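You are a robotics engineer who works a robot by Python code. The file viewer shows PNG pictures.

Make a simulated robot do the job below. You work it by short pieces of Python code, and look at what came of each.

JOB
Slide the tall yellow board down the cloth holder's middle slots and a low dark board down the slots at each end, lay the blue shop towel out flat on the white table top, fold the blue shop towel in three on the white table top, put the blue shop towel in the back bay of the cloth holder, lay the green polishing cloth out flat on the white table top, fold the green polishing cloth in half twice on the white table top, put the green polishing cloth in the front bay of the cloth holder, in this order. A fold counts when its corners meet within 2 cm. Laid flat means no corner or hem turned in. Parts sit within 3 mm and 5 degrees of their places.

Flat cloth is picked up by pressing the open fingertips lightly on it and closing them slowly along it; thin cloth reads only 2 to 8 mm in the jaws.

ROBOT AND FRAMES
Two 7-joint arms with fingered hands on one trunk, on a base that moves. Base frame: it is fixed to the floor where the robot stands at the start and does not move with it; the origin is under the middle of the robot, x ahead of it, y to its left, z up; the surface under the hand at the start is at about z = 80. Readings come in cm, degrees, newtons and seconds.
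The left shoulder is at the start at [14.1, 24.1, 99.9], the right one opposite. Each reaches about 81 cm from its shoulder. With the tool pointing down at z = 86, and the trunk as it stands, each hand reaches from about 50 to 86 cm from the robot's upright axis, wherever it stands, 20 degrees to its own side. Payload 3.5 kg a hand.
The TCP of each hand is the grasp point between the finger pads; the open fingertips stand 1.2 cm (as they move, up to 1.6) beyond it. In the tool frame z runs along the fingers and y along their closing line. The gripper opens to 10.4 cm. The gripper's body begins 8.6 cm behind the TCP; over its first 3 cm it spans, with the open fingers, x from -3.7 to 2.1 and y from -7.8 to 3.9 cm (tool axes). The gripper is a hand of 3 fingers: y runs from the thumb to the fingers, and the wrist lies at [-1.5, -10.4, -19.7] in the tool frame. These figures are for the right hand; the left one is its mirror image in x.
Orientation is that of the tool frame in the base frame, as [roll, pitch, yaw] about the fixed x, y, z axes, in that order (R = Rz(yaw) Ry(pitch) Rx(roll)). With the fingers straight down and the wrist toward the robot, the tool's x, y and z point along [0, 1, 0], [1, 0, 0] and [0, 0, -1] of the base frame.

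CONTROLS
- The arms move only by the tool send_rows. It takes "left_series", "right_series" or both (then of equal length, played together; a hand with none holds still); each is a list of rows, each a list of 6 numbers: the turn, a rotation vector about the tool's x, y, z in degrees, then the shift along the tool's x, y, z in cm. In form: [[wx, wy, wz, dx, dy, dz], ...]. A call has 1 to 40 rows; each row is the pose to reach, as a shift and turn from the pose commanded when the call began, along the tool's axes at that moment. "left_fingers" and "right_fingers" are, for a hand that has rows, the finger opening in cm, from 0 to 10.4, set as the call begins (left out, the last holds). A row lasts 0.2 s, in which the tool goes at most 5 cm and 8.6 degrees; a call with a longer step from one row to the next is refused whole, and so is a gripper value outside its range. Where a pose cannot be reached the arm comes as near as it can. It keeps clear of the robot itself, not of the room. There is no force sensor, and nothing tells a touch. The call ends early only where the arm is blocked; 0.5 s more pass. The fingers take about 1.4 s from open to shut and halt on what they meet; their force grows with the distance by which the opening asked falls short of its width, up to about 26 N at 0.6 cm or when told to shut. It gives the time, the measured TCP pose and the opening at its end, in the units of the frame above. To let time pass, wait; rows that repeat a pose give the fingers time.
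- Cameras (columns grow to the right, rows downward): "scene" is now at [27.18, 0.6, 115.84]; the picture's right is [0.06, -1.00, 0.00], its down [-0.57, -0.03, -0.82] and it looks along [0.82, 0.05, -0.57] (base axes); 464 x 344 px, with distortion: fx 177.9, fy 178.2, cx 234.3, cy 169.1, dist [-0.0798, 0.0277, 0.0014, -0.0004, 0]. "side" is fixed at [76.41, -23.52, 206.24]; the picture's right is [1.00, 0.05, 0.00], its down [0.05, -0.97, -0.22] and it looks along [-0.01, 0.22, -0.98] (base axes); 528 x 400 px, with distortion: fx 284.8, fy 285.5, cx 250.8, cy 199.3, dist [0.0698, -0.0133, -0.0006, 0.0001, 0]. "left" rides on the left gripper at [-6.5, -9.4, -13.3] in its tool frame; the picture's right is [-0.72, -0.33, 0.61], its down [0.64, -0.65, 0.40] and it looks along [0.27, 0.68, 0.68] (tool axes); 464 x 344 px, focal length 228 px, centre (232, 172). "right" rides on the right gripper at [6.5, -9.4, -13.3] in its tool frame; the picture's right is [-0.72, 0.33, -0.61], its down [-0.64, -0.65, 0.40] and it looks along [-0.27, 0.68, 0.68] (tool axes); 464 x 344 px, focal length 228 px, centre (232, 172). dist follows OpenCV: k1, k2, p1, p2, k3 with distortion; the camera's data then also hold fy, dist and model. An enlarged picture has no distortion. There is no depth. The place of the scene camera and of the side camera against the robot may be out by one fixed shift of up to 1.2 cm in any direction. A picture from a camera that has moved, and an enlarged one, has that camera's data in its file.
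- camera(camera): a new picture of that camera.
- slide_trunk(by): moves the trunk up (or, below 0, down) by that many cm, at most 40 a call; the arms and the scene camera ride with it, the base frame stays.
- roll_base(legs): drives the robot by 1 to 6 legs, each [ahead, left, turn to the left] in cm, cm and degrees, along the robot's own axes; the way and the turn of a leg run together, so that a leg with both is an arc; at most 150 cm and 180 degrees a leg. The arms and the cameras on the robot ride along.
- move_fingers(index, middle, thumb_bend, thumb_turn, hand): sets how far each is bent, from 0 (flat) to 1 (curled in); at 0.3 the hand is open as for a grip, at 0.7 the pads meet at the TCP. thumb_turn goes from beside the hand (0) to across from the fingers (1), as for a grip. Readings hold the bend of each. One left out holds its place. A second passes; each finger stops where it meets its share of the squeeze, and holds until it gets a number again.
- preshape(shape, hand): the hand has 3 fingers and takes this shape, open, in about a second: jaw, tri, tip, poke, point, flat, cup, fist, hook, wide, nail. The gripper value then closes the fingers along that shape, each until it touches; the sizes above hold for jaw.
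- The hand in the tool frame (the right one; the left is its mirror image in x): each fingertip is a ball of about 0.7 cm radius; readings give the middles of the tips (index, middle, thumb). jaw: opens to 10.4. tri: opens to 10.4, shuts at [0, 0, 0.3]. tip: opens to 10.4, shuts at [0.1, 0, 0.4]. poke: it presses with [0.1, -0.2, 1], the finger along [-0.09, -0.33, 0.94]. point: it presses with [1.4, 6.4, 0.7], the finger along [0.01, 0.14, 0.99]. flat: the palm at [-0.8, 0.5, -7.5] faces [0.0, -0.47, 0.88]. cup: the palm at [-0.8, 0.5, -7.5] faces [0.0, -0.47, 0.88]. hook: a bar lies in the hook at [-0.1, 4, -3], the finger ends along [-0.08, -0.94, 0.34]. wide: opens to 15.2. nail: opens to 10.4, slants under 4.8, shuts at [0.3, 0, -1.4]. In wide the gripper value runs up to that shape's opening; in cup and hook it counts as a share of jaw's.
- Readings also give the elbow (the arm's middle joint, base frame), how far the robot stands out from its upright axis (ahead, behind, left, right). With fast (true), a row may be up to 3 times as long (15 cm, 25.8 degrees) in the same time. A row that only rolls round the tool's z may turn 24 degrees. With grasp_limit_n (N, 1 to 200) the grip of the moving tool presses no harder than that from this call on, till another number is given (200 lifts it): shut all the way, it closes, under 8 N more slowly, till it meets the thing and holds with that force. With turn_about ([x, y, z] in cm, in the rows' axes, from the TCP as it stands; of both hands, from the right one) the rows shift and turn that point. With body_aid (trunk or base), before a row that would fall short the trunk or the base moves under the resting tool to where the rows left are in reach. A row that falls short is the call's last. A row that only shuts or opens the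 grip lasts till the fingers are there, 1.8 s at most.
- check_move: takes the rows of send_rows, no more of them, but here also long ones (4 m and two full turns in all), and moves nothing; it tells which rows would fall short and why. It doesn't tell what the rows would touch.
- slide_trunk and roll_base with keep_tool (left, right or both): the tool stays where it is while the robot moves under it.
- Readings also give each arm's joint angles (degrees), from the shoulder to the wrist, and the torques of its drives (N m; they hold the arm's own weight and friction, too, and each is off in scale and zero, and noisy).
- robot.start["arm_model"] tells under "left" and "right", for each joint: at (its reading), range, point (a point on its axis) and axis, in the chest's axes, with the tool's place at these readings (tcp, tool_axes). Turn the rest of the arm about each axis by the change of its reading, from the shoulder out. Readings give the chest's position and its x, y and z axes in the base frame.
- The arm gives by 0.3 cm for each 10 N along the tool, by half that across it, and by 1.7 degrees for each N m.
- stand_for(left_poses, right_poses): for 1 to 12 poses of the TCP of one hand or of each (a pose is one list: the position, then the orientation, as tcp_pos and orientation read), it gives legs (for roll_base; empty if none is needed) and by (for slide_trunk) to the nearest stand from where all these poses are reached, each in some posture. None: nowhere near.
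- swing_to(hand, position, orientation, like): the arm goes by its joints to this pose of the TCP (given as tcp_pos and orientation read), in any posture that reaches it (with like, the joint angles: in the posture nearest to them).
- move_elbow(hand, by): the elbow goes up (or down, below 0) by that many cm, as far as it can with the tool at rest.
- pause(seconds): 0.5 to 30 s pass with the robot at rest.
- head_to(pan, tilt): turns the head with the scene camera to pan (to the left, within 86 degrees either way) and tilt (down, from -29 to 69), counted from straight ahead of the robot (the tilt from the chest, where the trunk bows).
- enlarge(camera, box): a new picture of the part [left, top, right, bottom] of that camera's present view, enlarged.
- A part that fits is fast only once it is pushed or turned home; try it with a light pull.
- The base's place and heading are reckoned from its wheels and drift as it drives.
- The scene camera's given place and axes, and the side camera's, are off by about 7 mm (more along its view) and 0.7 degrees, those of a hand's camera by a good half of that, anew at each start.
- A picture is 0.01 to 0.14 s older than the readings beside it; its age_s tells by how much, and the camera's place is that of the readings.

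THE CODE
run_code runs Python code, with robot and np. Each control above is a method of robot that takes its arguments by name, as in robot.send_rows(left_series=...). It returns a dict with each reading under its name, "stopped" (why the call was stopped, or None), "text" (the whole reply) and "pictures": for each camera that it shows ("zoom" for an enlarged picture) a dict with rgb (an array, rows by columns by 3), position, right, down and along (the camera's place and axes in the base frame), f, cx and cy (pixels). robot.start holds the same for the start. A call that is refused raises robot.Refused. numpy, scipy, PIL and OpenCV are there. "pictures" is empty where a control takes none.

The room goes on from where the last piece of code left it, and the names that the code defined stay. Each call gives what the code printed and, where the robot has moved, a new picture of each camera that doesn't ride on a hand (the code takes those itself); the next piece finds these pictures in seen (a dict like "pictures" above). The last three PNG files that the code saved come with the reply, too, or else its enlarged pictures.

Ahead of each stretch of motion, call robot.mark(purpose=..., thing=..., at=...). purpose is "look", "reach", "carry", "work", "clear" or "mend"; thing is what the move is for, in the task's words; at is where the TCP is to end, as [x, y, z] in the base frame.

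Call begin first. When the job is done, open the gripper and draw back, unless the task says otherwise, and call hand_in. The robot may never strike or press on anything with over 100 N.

Request:
begin()

```text
The code runs in /workdir/runs/start0.
t: 0.0
left_tcp_pos: [54.74, 15.87, 113.61]
left_orientation: [180.0, 0.0, 89.9]
left_gripper_width: 10.35
left_shape: jaw
left_bend: [0.3, 0.3, 0.3, 0.97]
left_fingertips: [[-0.58, 5.73, 0.26], [1.13, 5.92, 0.4], [-0.04, -5.89, 0.24]]
left_joint angles: [137.9, 29.3, -60.0, 88.9, 80.9, -115.2, 55.5]
left_joint torques: [11.79, -0.6, 4.18, -1.43, -0.39, 0.39, 0.01]
left_elbow: [37.67, 36.55, 114.29]
right_tcp_pos: [51.19, -27.95, 104.23]
right_orientation: [179.9, 0.0, 89.9]
right_gripper_width: 10.33
right_shape: jaw
right_bend: [0.3, 0.3, 0.3, 0.97]
right_fingertips: [[0.64, 5.84, 0.23], [-1.08, 5.83, 0.43], [0.08, -5.82, 0.1]]
right_joint angles: [115.4, 54.1, -43.6, 114.7, 81.1, -115.2, 51.2]
right_joint torques: [8.77, -0.97, 3.75, -0.97, -0.38, 0.49, 0.12]
right_elbow: [32.99, -47.31, 103.95]
trunk travel left (down, up): [-10.0, 65.4]
robot x, y, heading: [-0.36, -0.08, 0.0]
stands out: [62.2, 24.0, 44.3, 55.0]
chest position: [12.16, 0.04, 100.52]
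chest axes: [[0.9405, 0.0, -0.3397], [0.0, 1.0, 0.0], [0.3397, 0.0, 0.9405]]
head pan, tilt: [3.3, 35.0]
at 0 s; pictures: scene, side
```

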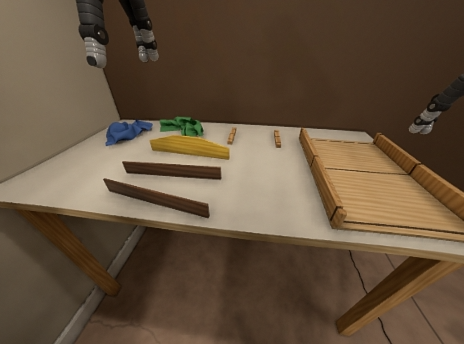

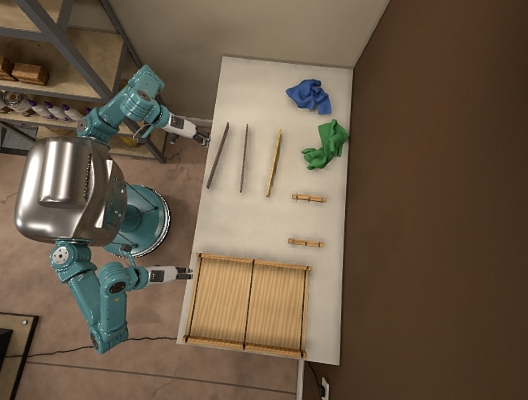

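```python
import numpy as np, json
from PIL import Image
print(robot.start.keys())
for k,v in robot.start.items():
    if k not in('pictures','text'): print(k,v)
for c,p in robot.start['pictures'].items():
    print(c,{k:v for k,v in p.items() if k!='rgb'})
r=robot.enlarge(camera='side',box=[170,230,350,370])
print(r['text'])
print({k:v for k,v in r['pictures']['zoom'].items() if k!='rgb'}, r['pictures']['zoom']['rgb'].shape)
r2=robot.enlarge(camera='side',box=[190,60,370,260])
r3=robot.enlarge(camera='scene',box=[280,110,464,250])
```

```text
dict_keys(['stopped', 'text', 't', 'left_tcp_pos', 'left_orientation', 'left_gripper_width', 'left_shape', 'left_bend', 'left_fingertips', 'left_joint angles', 'left_joint torques', 'left_elbow', 'right_tcp_pos', 'right_orientation', 'right_gripper_width', 'right_shape', 'right_bend', 'right_fingertips', 'right_joint angles', 'right_joint torques', 'right_elbow', 'trunk travel left (down, up)', 'robot x, y, heading', 'stands out', 'chest position', 'chest axes', 'head pan, tilt', 'pictures', 'arm_model'])
stopped None
t 0.0
left_tcp_pos [54.74, 15.87, 113.61]
left_orientation [180.0, 0.0, 89.9]
left_gripper_width 10.35
left_shape jaw
left_bend [0.3, 0.3, 0.3, 0.97]
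left_fingertips [[-0.58, 5.73, 0.26], [1.13, 5.92, 0.4], [-0.04, -5.89, 0.24]]
left_joint angles [137.9, 29.3, -60.0, 88.9, 80.9, -115.2, 55.5]
left_joint torques [11.79, -0.6, 4.18, -1.43, -0.39, 0.39, 0.01]
left_elbow [37.67, 36.55, 114.29]
right_tcp_pos [51.19, -27.95, 104.23]
right_orientation [179.9, 0.0, 89.9]
right_gripper_width 10.33
right_shape jaw
right_bend [0.3, 0.3, 0.3, 0.97]
right_fingertips [[0.64, 5.84, 0.23], [-1.08, 5.83, 0.43], [0.08, -5.82, 0.1]]
right_joint angles [115.4, 54.1, -43.6, 114.7, 81.1, -115.2, 51.2]
right_joint torques [8.77, -0.97, 3.75, -0.97, -0.38, 0.49, 0.12]
right_elbow [32.99, -47.31, 103.95]
trunk travel left (down, up) [-10.0, 65.4]
robot x, y, heading [-0.36, -0.08, 0.0]
stands out [62.2, 24.0, 44.3, 55.0]
chest position [12.16, 0.04, 100.52]
chest axes [[0.9405, 0.0, -0.3397], [0.0, 1.0, 0.0], [0.3397, 0.0, 0.9405]]
head pan, tilt [3.3, 35.0]
arm_model {'left': {'at': [137.92, 29.31, -60.02, 88.92, 80.88, -115.17, 55.51], 'range': [[-66.0, 170.0], [-23.0, 147.0], [-147.0, 147.0], [2.0, 144.0], [-164.0, 164.0], [-115.0, 115.0], [-172.0, 172.0]], 'point': [[2.0, 17.35, 0.0], [2.0, 24.05, 0.0], [7.29, 28.48, 5.86], [19.38, 36.64, 21.39], [20.39, 31.45, 29.1], [18.95, 17.32, 41.63], [23.56, 17.32, 38.62]], 'axis': [[0.0, -1.0, 0.0], [-0.7422, 0.0, 0.6702], [-0.5844, -0.4895, -0.6472], [0.8068, -0.4358, -0.399], [0.0757, 0.746, -0.6617], [-0.4506, -0.5663, -0.6901], [-0.8373, -0.0001, 0.5468]], 'slides': [False, False, False, False, False, False, False], 'tcp': [35.48, 15.82, 26.62], 'tool_axes': [[-0.0001, 1.0, 0.0], [0.9406, 0.0001, 0.3396], [0.3396, 0.0001, -0.9406]]}, 'right': {'at': [115.44, 54.14, -43.56, 114.7, 81.07, -115.16, 51.19], 'range': [[-66.0, 170.0], [-23.0, 147.0], [-147.0, 147.0], [2.0, 144.0], [-164.0, 164.0], [-115.0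, 115.0], [-172.0, 172.0]], 'point': [[2.0, -17.35, 0.0], [2.0, -24.05, 0.0], [6.79, -31.39, 2.28], [18.51, -47.34, 10.16], [19.72, -42.68, 18.19], [18.85, -29.33, 31.58], [23.46, -29.33, 28.57]], 'axis': [[0.0, -1.0, 0.0], [0.4296, 0.0, -0.903], [0.529, -0.8105, 0.2517], [-0.8264, -0.4245, 0.37], [-0.0456, 0.7054, 0.7073], [0.4262, -0.6266, 0.6525], [0.8371, -0.0002, -0.547]], 'slides': [False, False, False, False, False, False, False], 'tcp': [35.37, -27.82, 16.57], 'tool_axes': [[0.0001, 1.0, -0.0002], [0.9407, 0.0, 0.3394], [0.3394, -0.0002, -0.9407]]}}
scene {'position': array([ 27.18,   0.6 , 115.84]), 'right': array([ 0.0577, -0.9983,  0.    ]), 'down': array([-0.573 , -0.0331, -0.8189]), 'along': array([ 0.8175,  0.0472, -0.574 ]), 'f': 177.9, 'cx': 234.3, 'cy': 169.1, 'fy': 178.2, 'dist': array([-0.0798,  0.0277,  0.0014, -0.0004,  0.    ]), 'model': 'radial', 'age_s': 0.029}
right {'position': array([ 41.81, -21.18, 117.35]), 'right': array([ 0.3262, -0.7177,  0.6152]), 'down': array([-0.6508, -0.6425, -0.4045]), 'along': array([ 0.6856, -0.2684, -0.6767]), 'f': 227.5, 'cx': 232.0, 'cy': 172.0, 'age_s': 0.033}
left {'position': array([ 45.31,   9.29, 126.81]), 'right': array([-0.3259, -0.7189, -0.6139]), 'down': array([-0.6532,  0.6407, -0.4035]), 'along': array([ 0.6834,  0.2696, -0.6784]), 'f': 227.5, 'cx': 232.0, 'cy': 172.0, 'age_s': 0.03}
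side {'position': array([ 76.41, -23.52, 206.24]), 'right': array([0.9986, 0.0525, 0.    ]), 'down': array([ 0.0512, -0.9742, -0.2199]), 'along': array([-0.0115,  0.2196, -0.9755]), 'f': 284.8, 'cx': 250.8, 'cy': 199.3, 'fy': 285.5, 'dist': array([ 0.0698, -0.0133, -0.0006,  0.0001,  0.    ]), 'model': 'radial', 'age_s': 0.093}
2.93 times; it has an f, cx and cy of its own
{'position': array([ 76.41, -23.52, 206.24]), 'right': array([0.9986, 0.0525, 0.    ]), 'down': array([ 0.0512, -0.9742, -0.2199]), 'along': array([-0.0115,  0.2196, -0.9755]), 'f': 834.0, 'cx': 237.4, 'cy': -89.1, 'age_s': 0.093} (399, 528, 3)
at 0 s; pictures: 002_zoom.png, 003_zoom.png, 004_zoom.png
```

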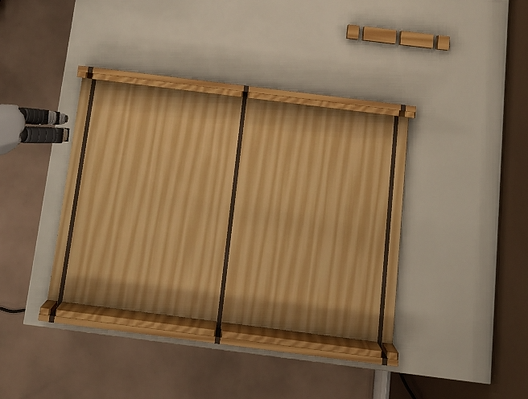

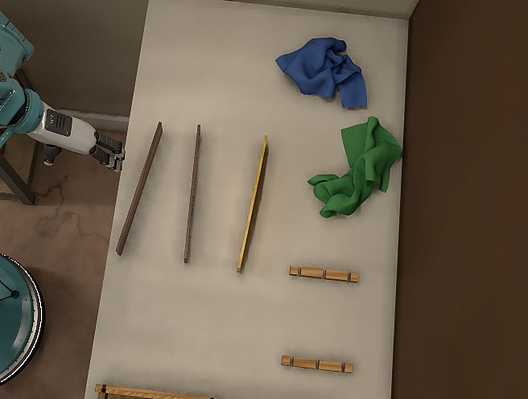

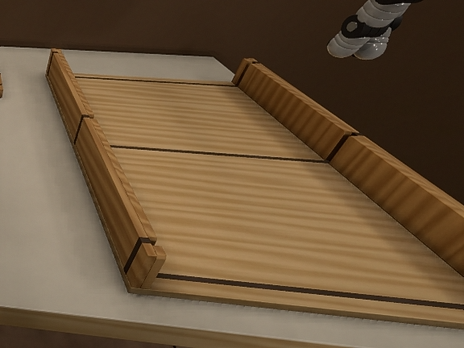

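```python
import cv2
from scipy.spatial.transform import Rotation as Rot
def ray(p,u,v):
    f=p['f']; fy=p.get('fy',f)
    if p.get('dist') is not None and 'dist' in p:
        K=np.array([[f,0,p['cx']],[0,fy,p['cy']],[0,0,1]],float)
        xy=cv2.undistortPoints(np.array([[[u,v]]],float),K,np.array(p['dist'],float))[0,0]
    else: xy=((u-p['cx'])/f,(v-p['cy'])/fy)
    d=np.array(p['along'])+xy[0]*np.array(p['right'])+xy[1]*np.array(p['down'])
    return np.array(p['position'],float),d/np.linalg.norm(d)
def hit(p,u,v,z=80.):
    o,d=ray(p,u,v); return o+d*(z-o[2])/d[2]
def proj(p,X):
    X=np.atleast_2d(np.array(X,float))-p['position']
    x=X@p['right']/(X@p['along']); y=X@p['down']/(X@p['along'])
    if 'dist' in p and p['dist'] is not None:
        k1,k2,p1,p2,k3=p['dist']; r2=x*x+y*y; k=1+k1*r2+k2*r2*r2+k3*r2**3
        x,y=x*k+2*p1*x*y+p2*(r2+2*x*x), y*k+p1*(r2+2*y*y)+2*p2*x*y
    return np.stack([x*p['f']+p['cx'],y*p.get('fy',p['f'])+p['cy']],1)
def tri(*obs):
    A=np.zeros((3,3));b=np.zeros(3);L=[]
    for p,u,v in obs:
        o,d=ray(p,u,v);M=np.eye(3)-np.outer(d,d);A+=M;b+=M@o;L.append((o,M))
    X=np.linalg.solve(A,b)
    return X,[float(np.linalg.norm(M@(X-o))) for o,M in L]
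def zoom(cam,box):
    return robot.enlarge(camera=cam,box=[int(b) for b in box])['pictures']['zoom']
def save(img,name,s=1):
    if isinstance(img,dict): img=img['rgb']
    im=Image.fromarray(np.asarray(img).astype(np.uint8))
    if s!=1: im=im.resize((int(im.width*s),int(im.height*s)),Image.BICUBIC)
    im.save(name)
np.set_printoptions(precision=2,suppress=True,linewidth=150)
zs1=r['pictures']['zoom'];zs2=r2['pictures']['zoom'];zc1=r3['pictures']['zoom']
for n,(u,v) in dict(a=(79,67),b=(416,107),c=(40,321),d=(398,363),m1=(246,88),m2=(218,341)).items(): print(n,hit(zs1,u,v,85))
for n,(u,v) in dict(a=(160,123),b=(119,254),c=(198,125),d=(186,262),e=(266,136),f=(239,271),g=(290,270),h=(359,278),i=(282,360),j=(353,369)).items(): print(n,hit(zs2,u,v,83))
a=zoom('scene',[90,110,250,230]); save(a,'a.png',2)
b=zoom('scene',[210,110,300,177]); save(b,'b.png',2)
c=zoom('side',[270,180,350,260]); save(c,'c.png',2)
```

```text
a [ 53.56 -20.27  85.  ]
b [101.71 -23.31  85.  ]
c [ 51.5  -53.94  85.  ]
d [ 99.51 -56.57  85.  ]
m1 [ 77.56 -21.95  85.  ]
m2 [ 75.48 -55.14  85.  ]
a [62.33 40.33 83.  ]
b [55.5   8.37 83.  ]
c [71.2  40.29 83.  ]
d [70.38  7.33 83.  ]
e [87.08 38.34 83.  ]
f [82.12  5.91 83.  ]
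g [93.29  6.72 83.  ]
h [108.4    5.71  83.  ]
i [ 92.   -12.99  83.  ]
j [107.02 -14.09  83.  ]
at 0 s; pictures: a.png, b.png, c.png
```

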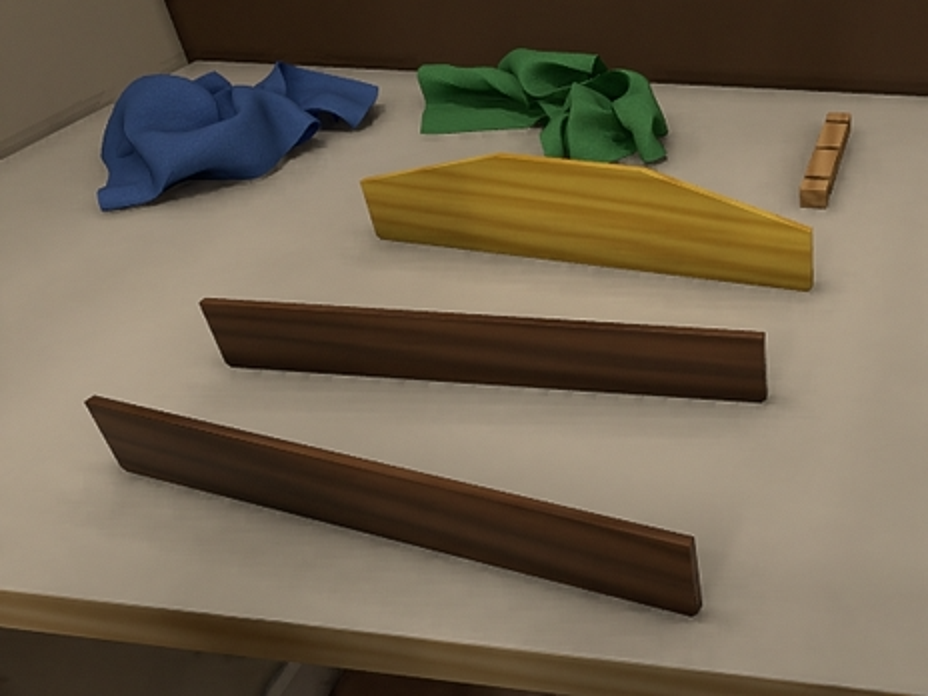

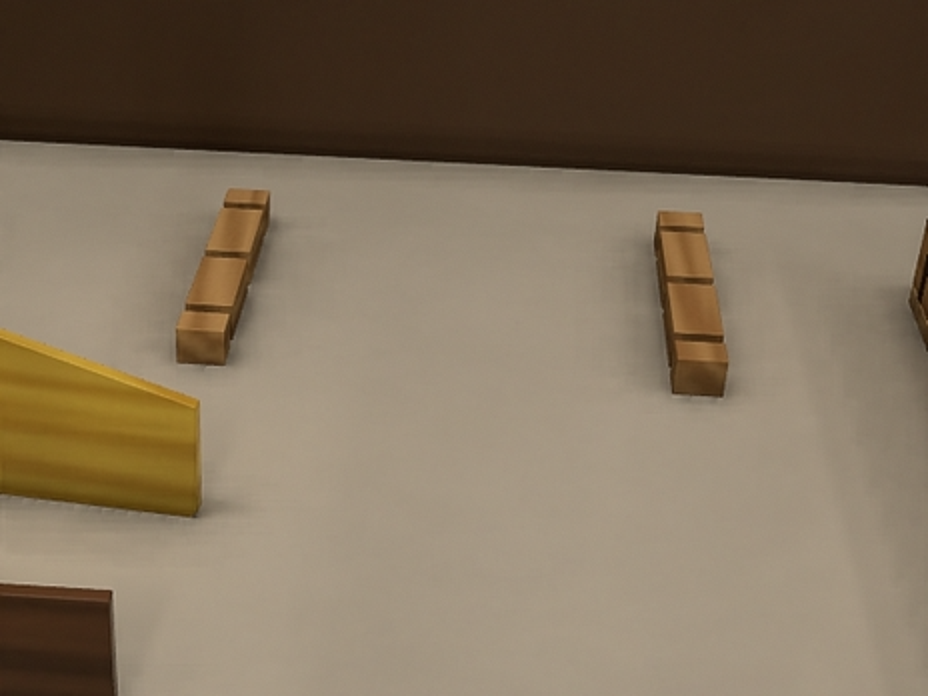

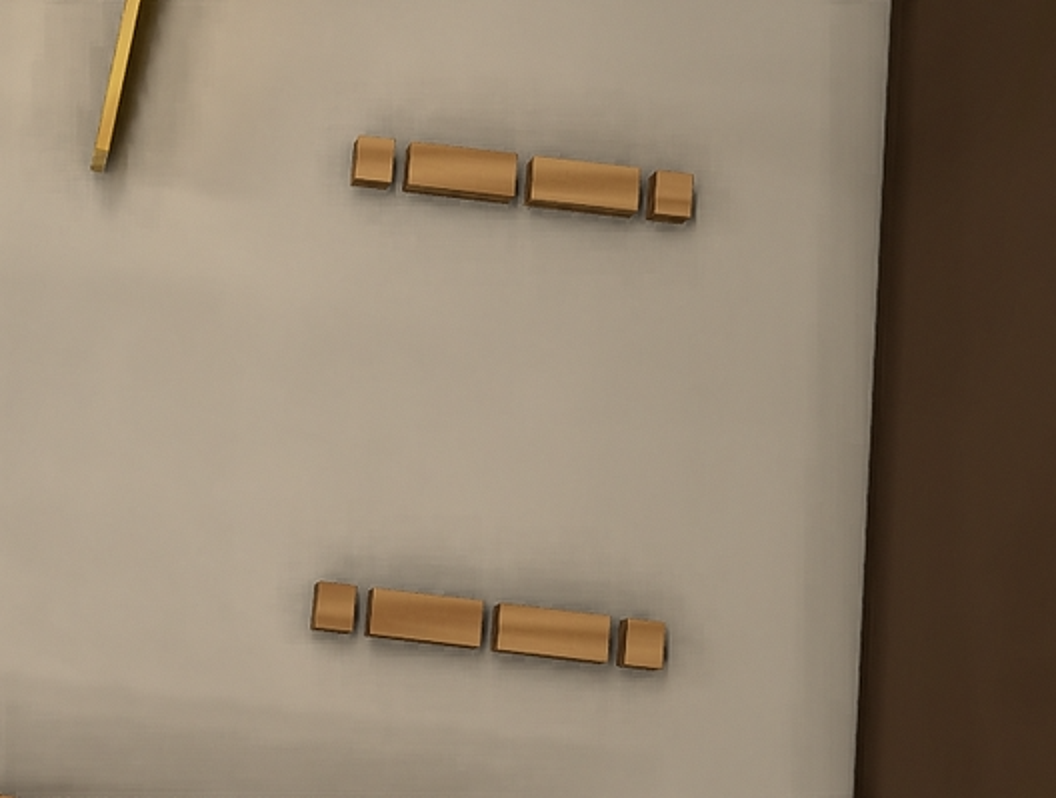

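```python
L0=robot.camera(camera='left')['pictures']['left'];R0=robot.camera(camera='right')['pictures']['right']
save(L0,'a.png',2);save(R0,'b.png',2)
save(robot.start['pictures']['side'],'c.png',2)
```

```text
at 0 s; pictures: a.png, b.png, c.png
```

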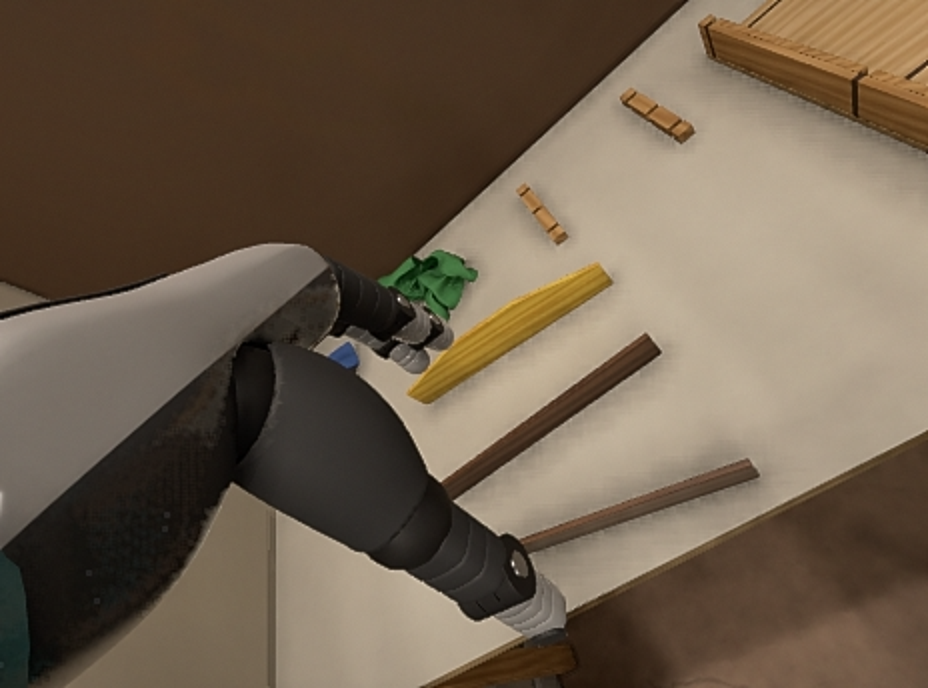

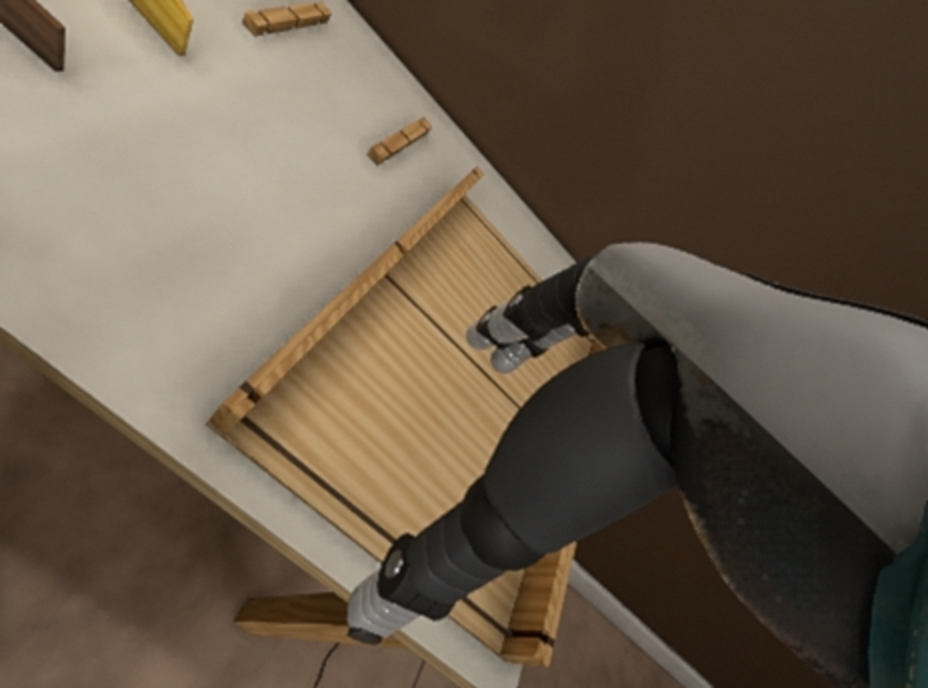

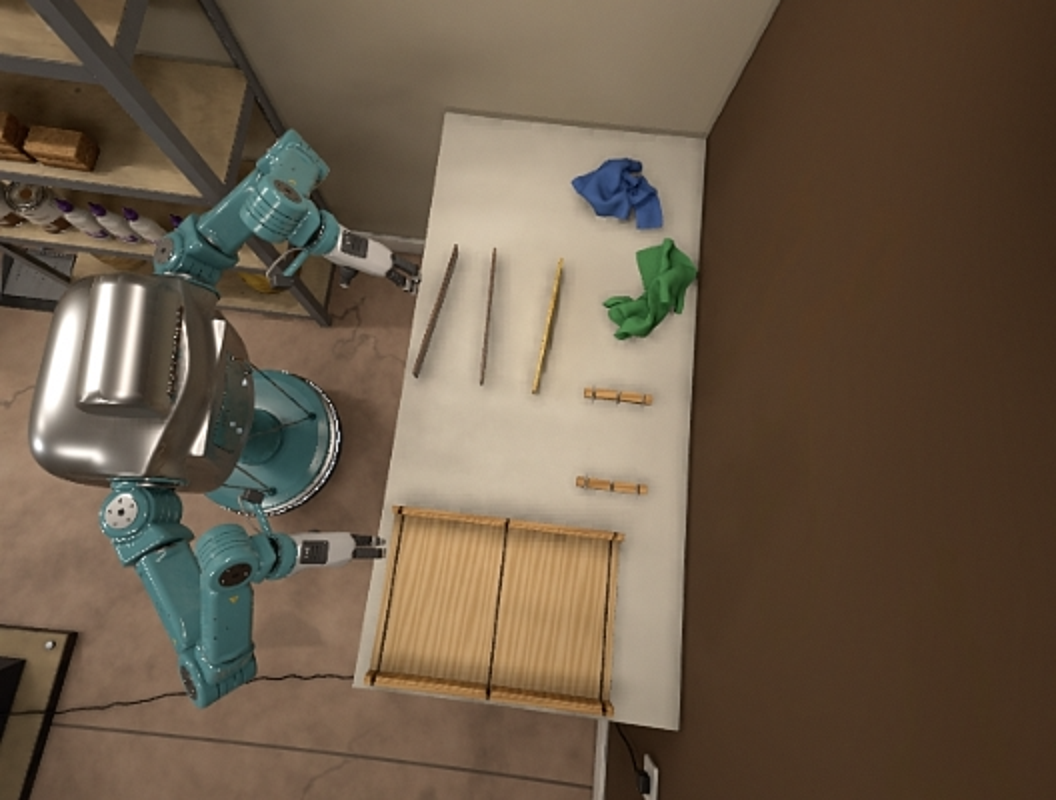

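```python
Z={}
def zz(name,cam,c,half=None,out=None):
    W,H=(528,400) if cam=='side' else (464,344)
    hw=half or W/12; hh=hw*H/W
    u,v=c; l=int(round(min(max(u-hw,0),W-2*hw))); t=int(round(min(max(v-hh,0),H-2*hh)))
    p=zoom(cam,[l,t,l+int(round(2*hw)),t+int(round(2*hh))]); p['cam']=cam; Z[name]=p
    if out: save(p,out,2)
    return p
def ob(name,u,v): return (Z[name],(u+.5)/2-.5,(v+.5)/2-.5)
zz('s1','side',(226,270),out='a.png');zz('s2','side',(282,270),out='b.png');zz('s3','side',(218,335),out='c.png')
```

```text
at 0 s; pictures: a.png, b.png, c.png
```

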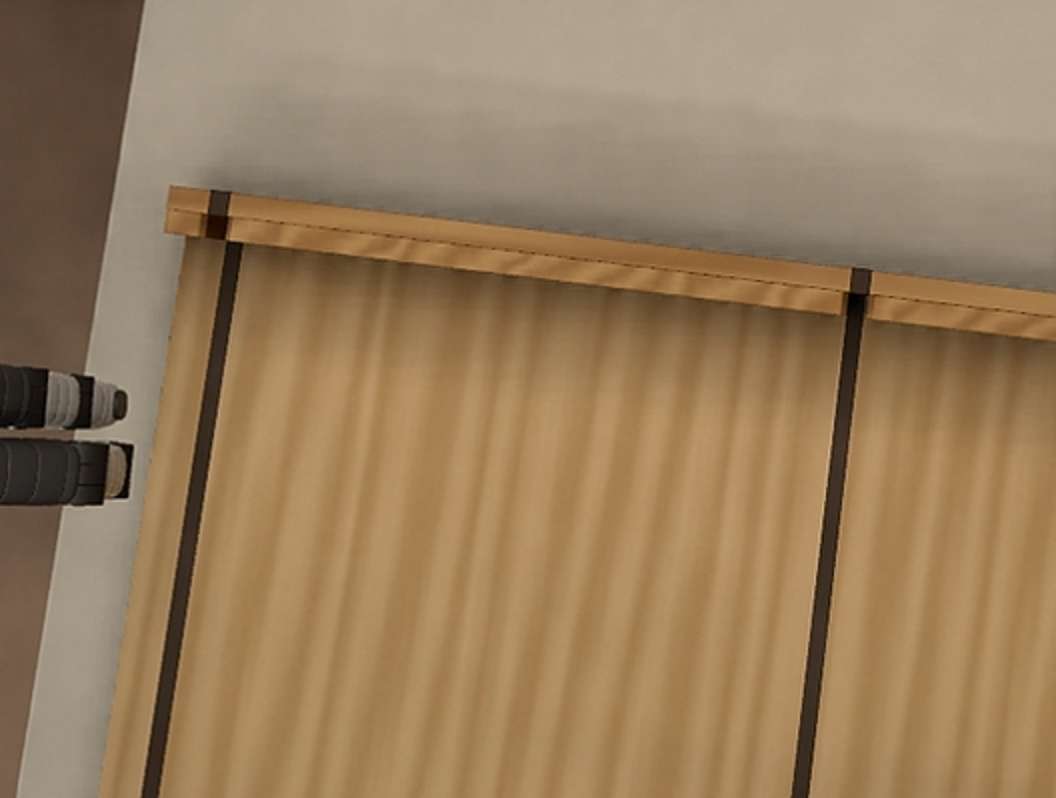

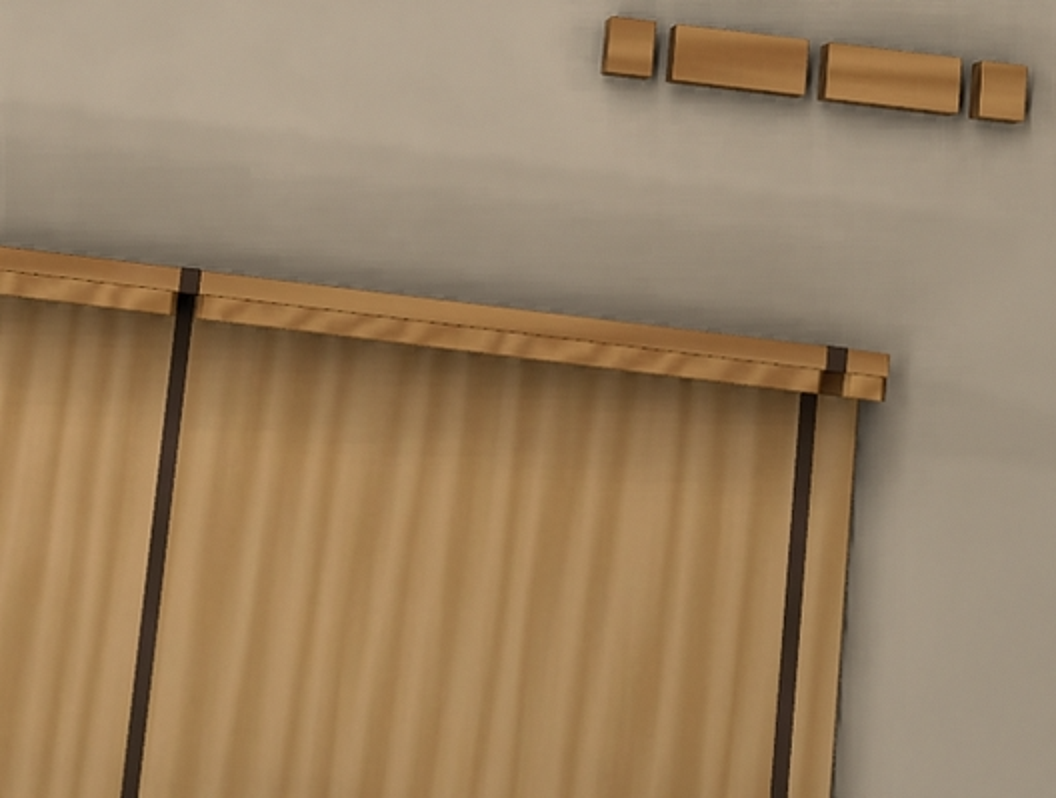

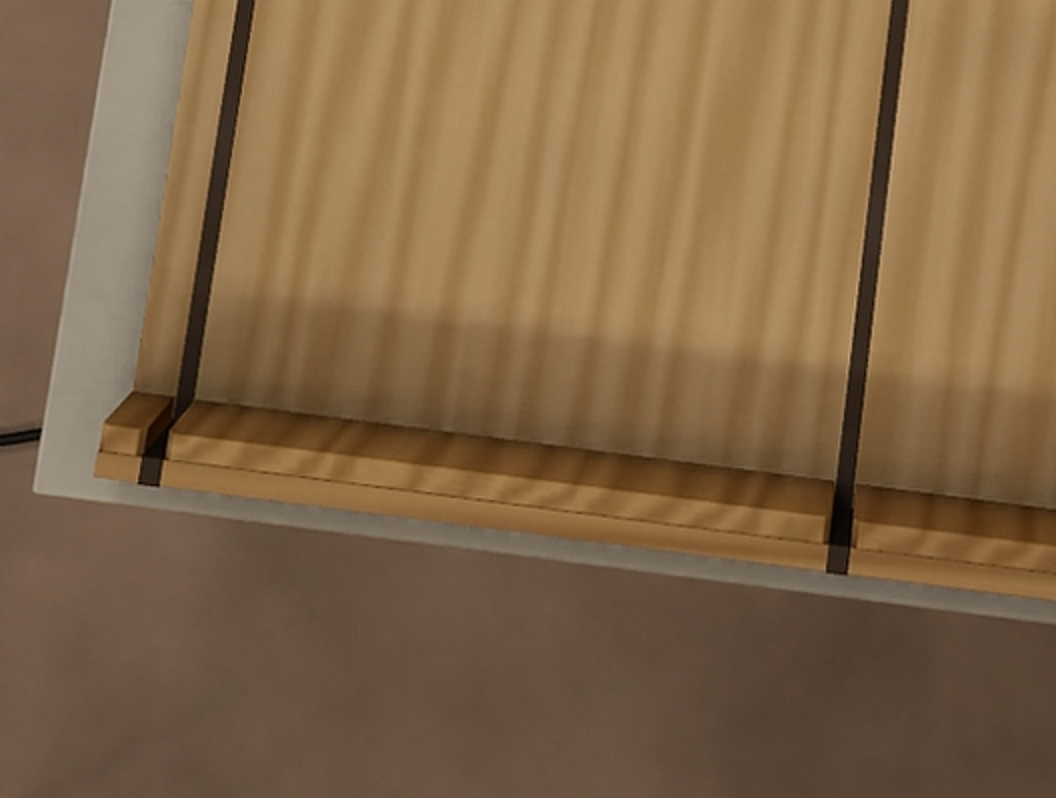

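```python
zz('s4','side',(280,340),out='a.png');zz('c1','scene',(335,205),out='b.png');zz('c2','scene',(335,148),half=48,out='c.png')
```

```text
at 0 s; pictures: a.png, b.png, c.png
```

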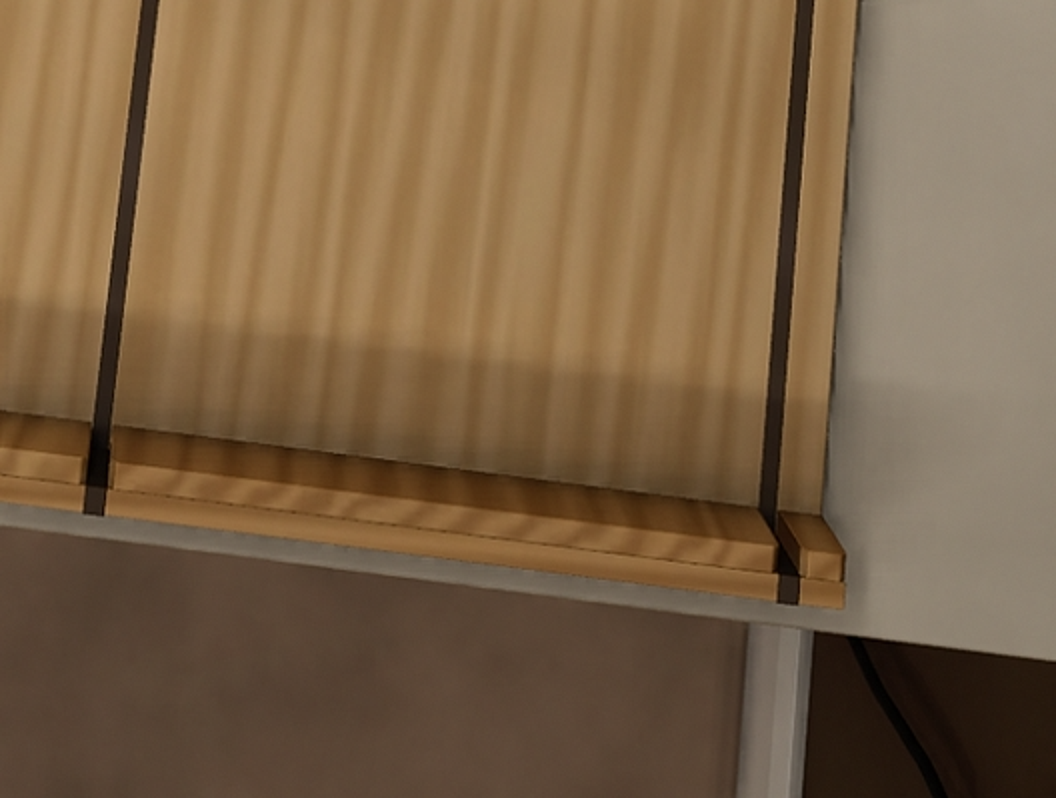

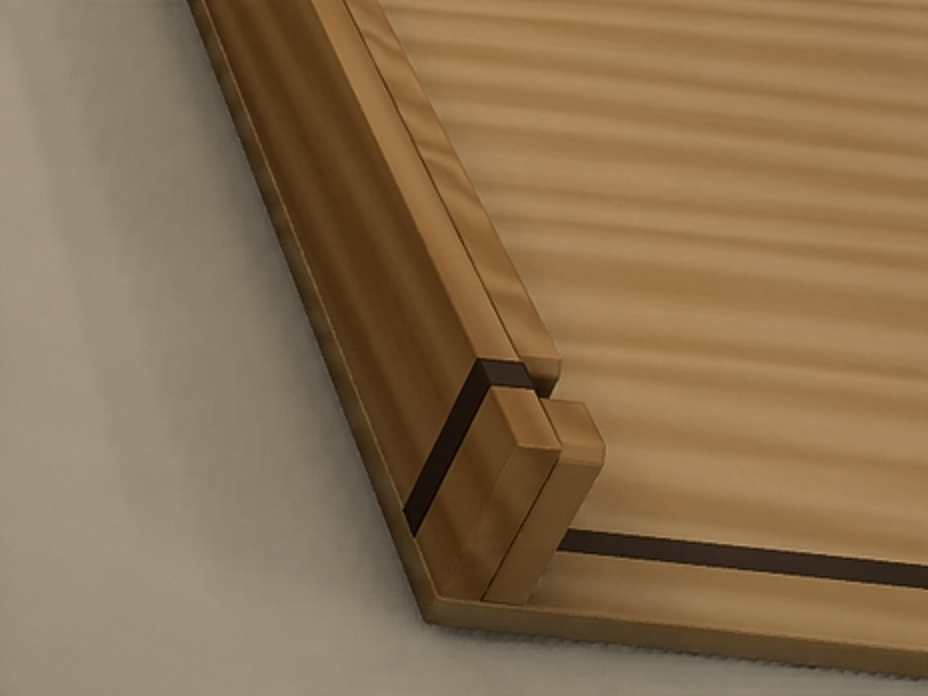

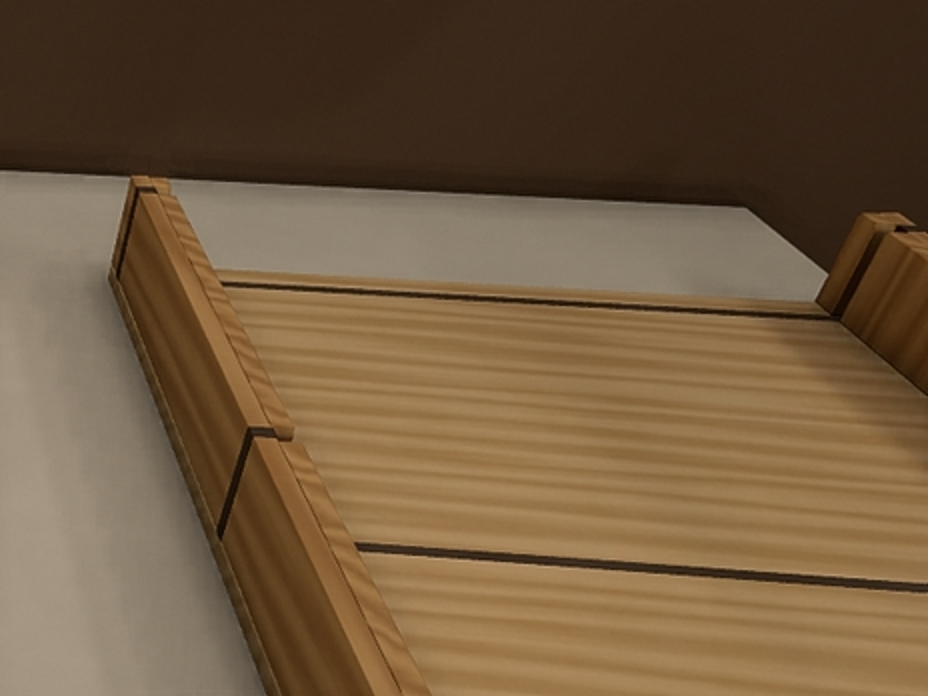

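```python
zz('r1','right',(125,200),out='a.png');zz('r2','right',(215,110),out='b.png');zz('r3','right',(262,312),out='c.png')
```

```text
at 0 s; pictures: a.png, b.png, c.png
```

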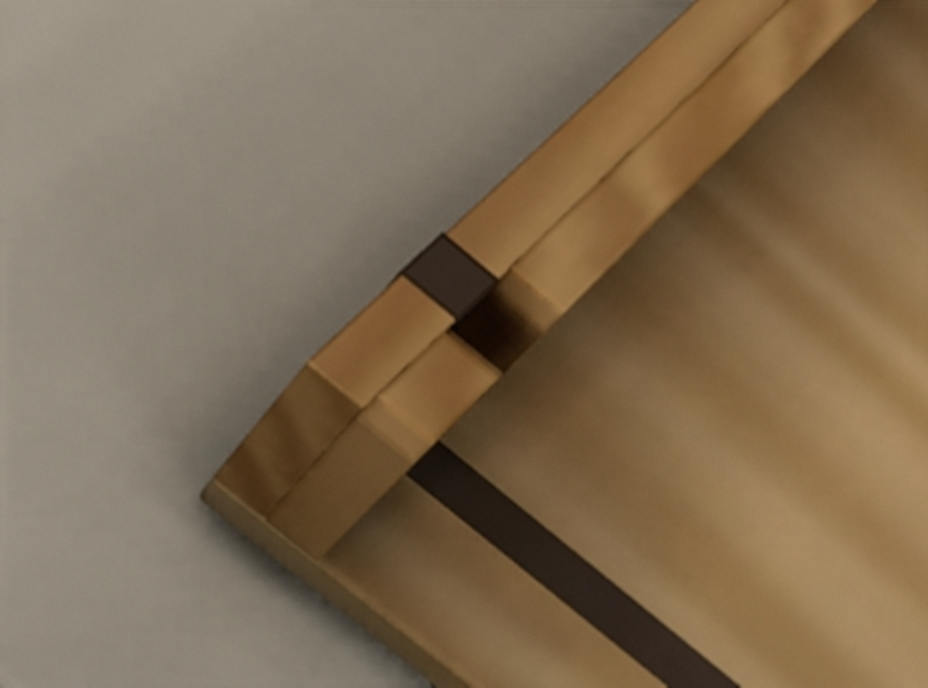

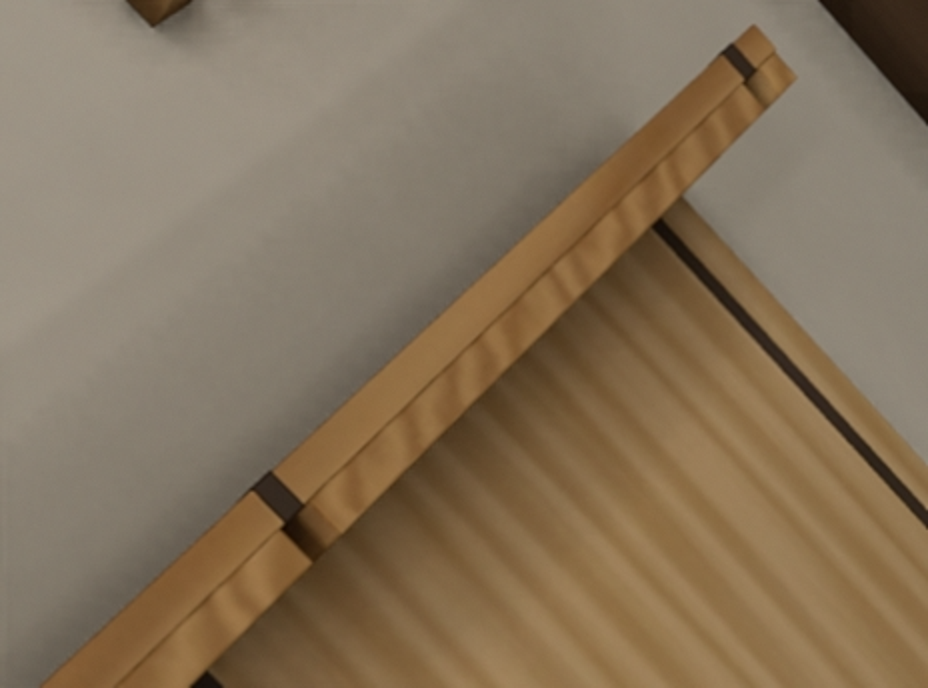

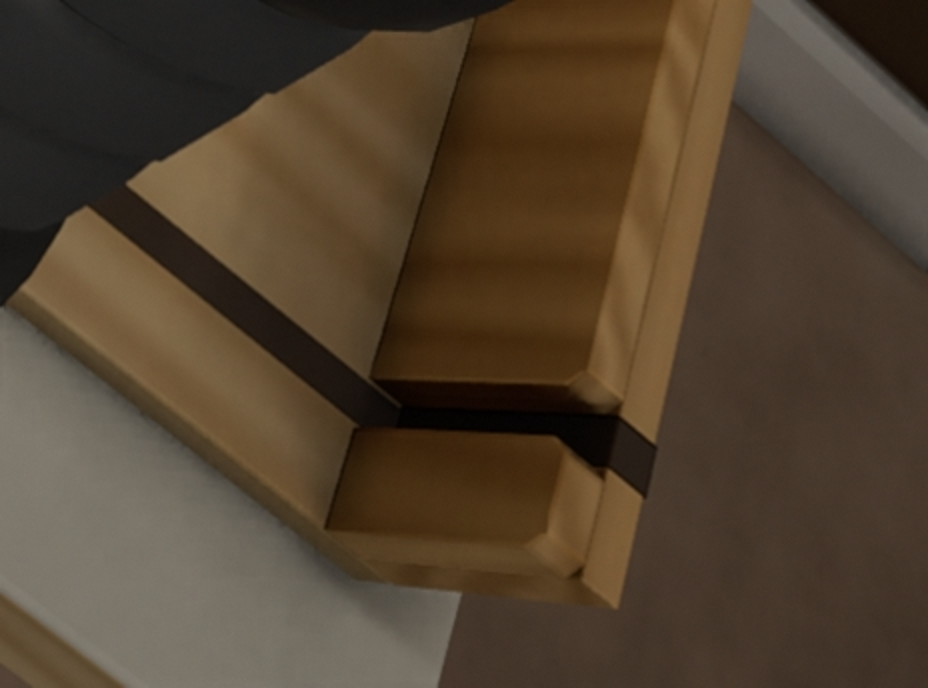

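```python
zz('c3','scene',(398,150),out='a.png');zz('l1','left',(392,35),half=48,out='b.png');zz('l2','left',(300,145),half=44,out='c.png')
```

```text
at 0 s; pictures: a.png, b.png, c.png
```

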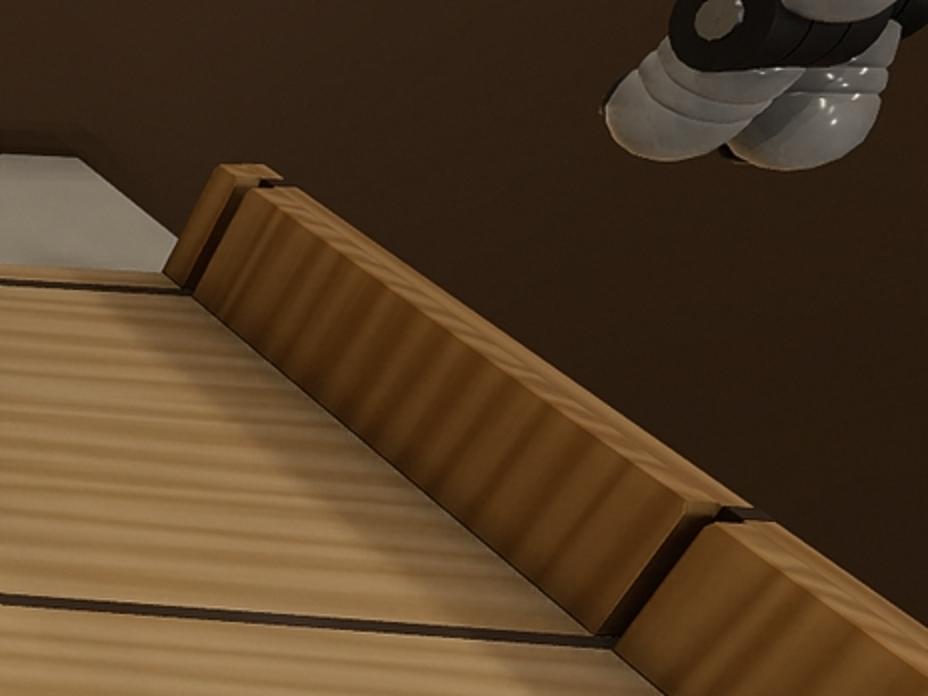

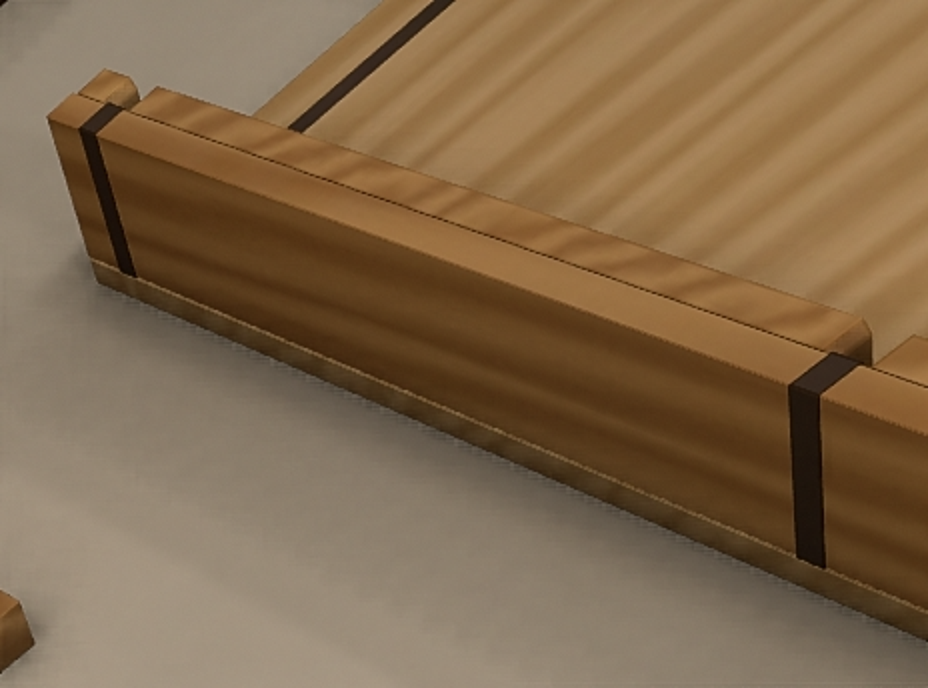

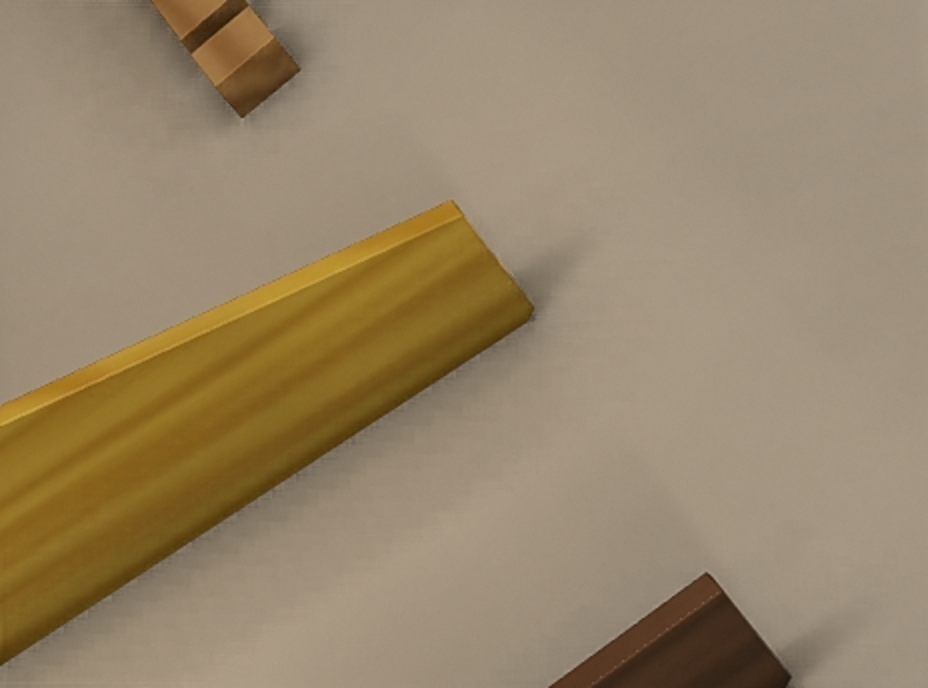

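```python
zz('c4','scene',(212,158),out='a.png');zz('c5','scene',(160,152),half=44,out='b.png');zz('c6','scene',(160,195),half=60,out='c.png')
```

```text
at 0 s; pictures: a.png, b.png, c.png
```

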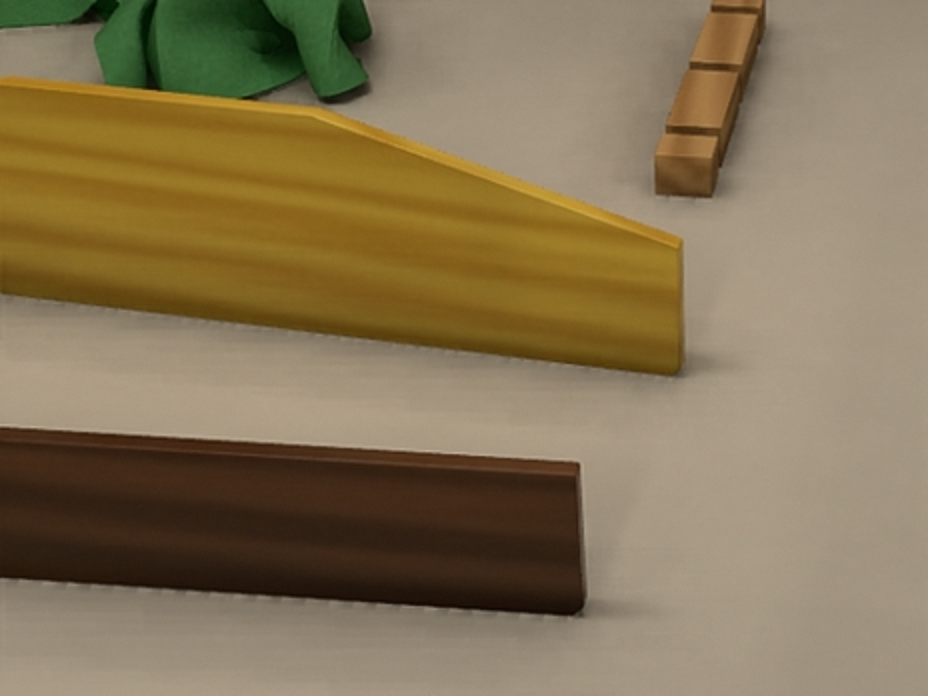

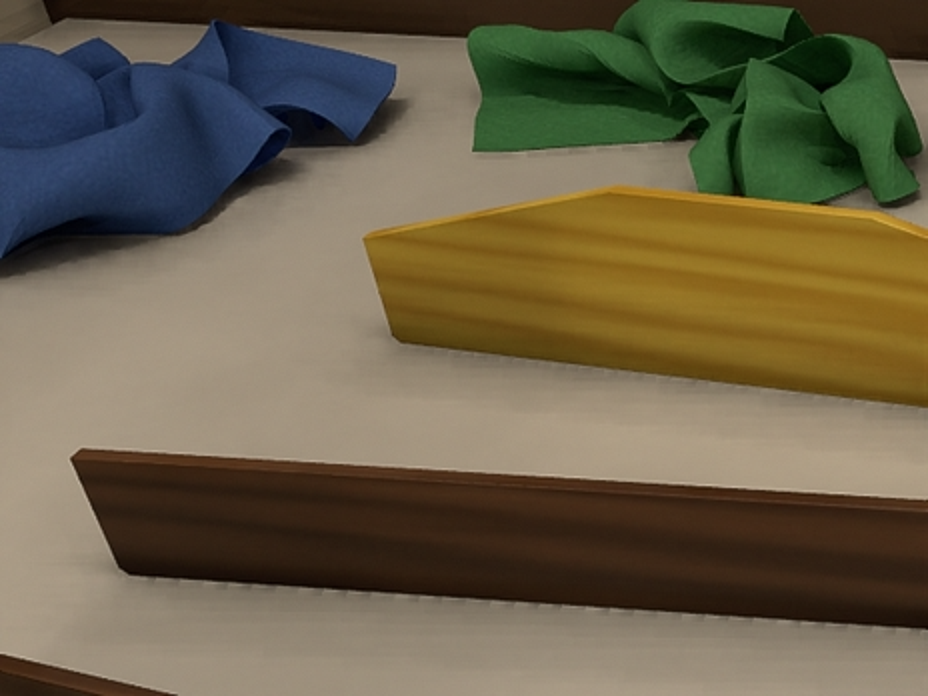

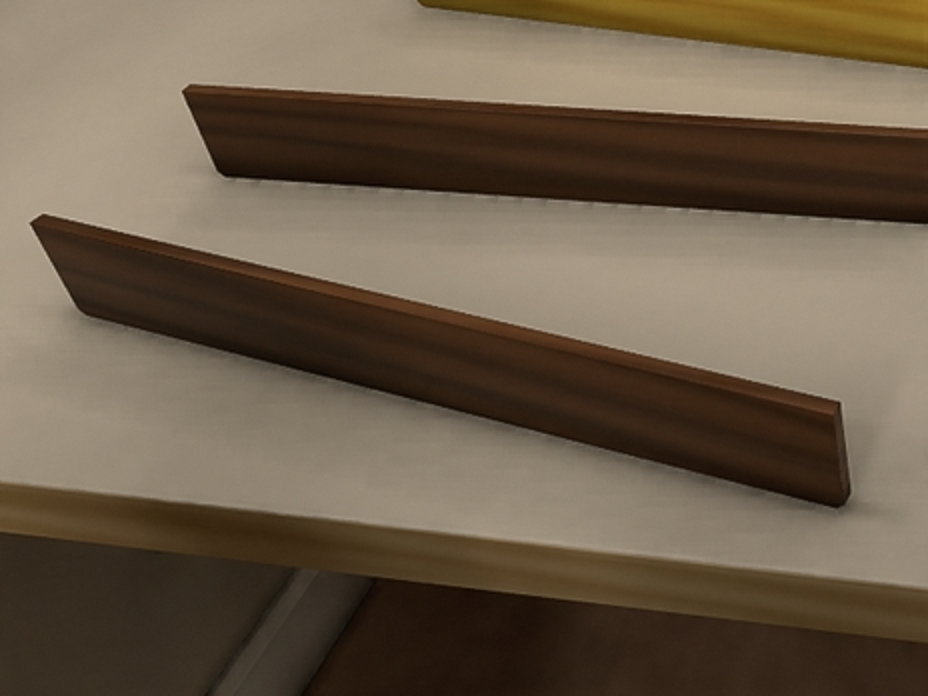

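```python
zz('s5','side',(240,180),out='a.png');zz('s6','side',(250,140),out='b.png');zz('r4','right',(60,25),half=44,out='c.png')
```

```text
at 0 s; pictures: a.png, b.png, c.png
```

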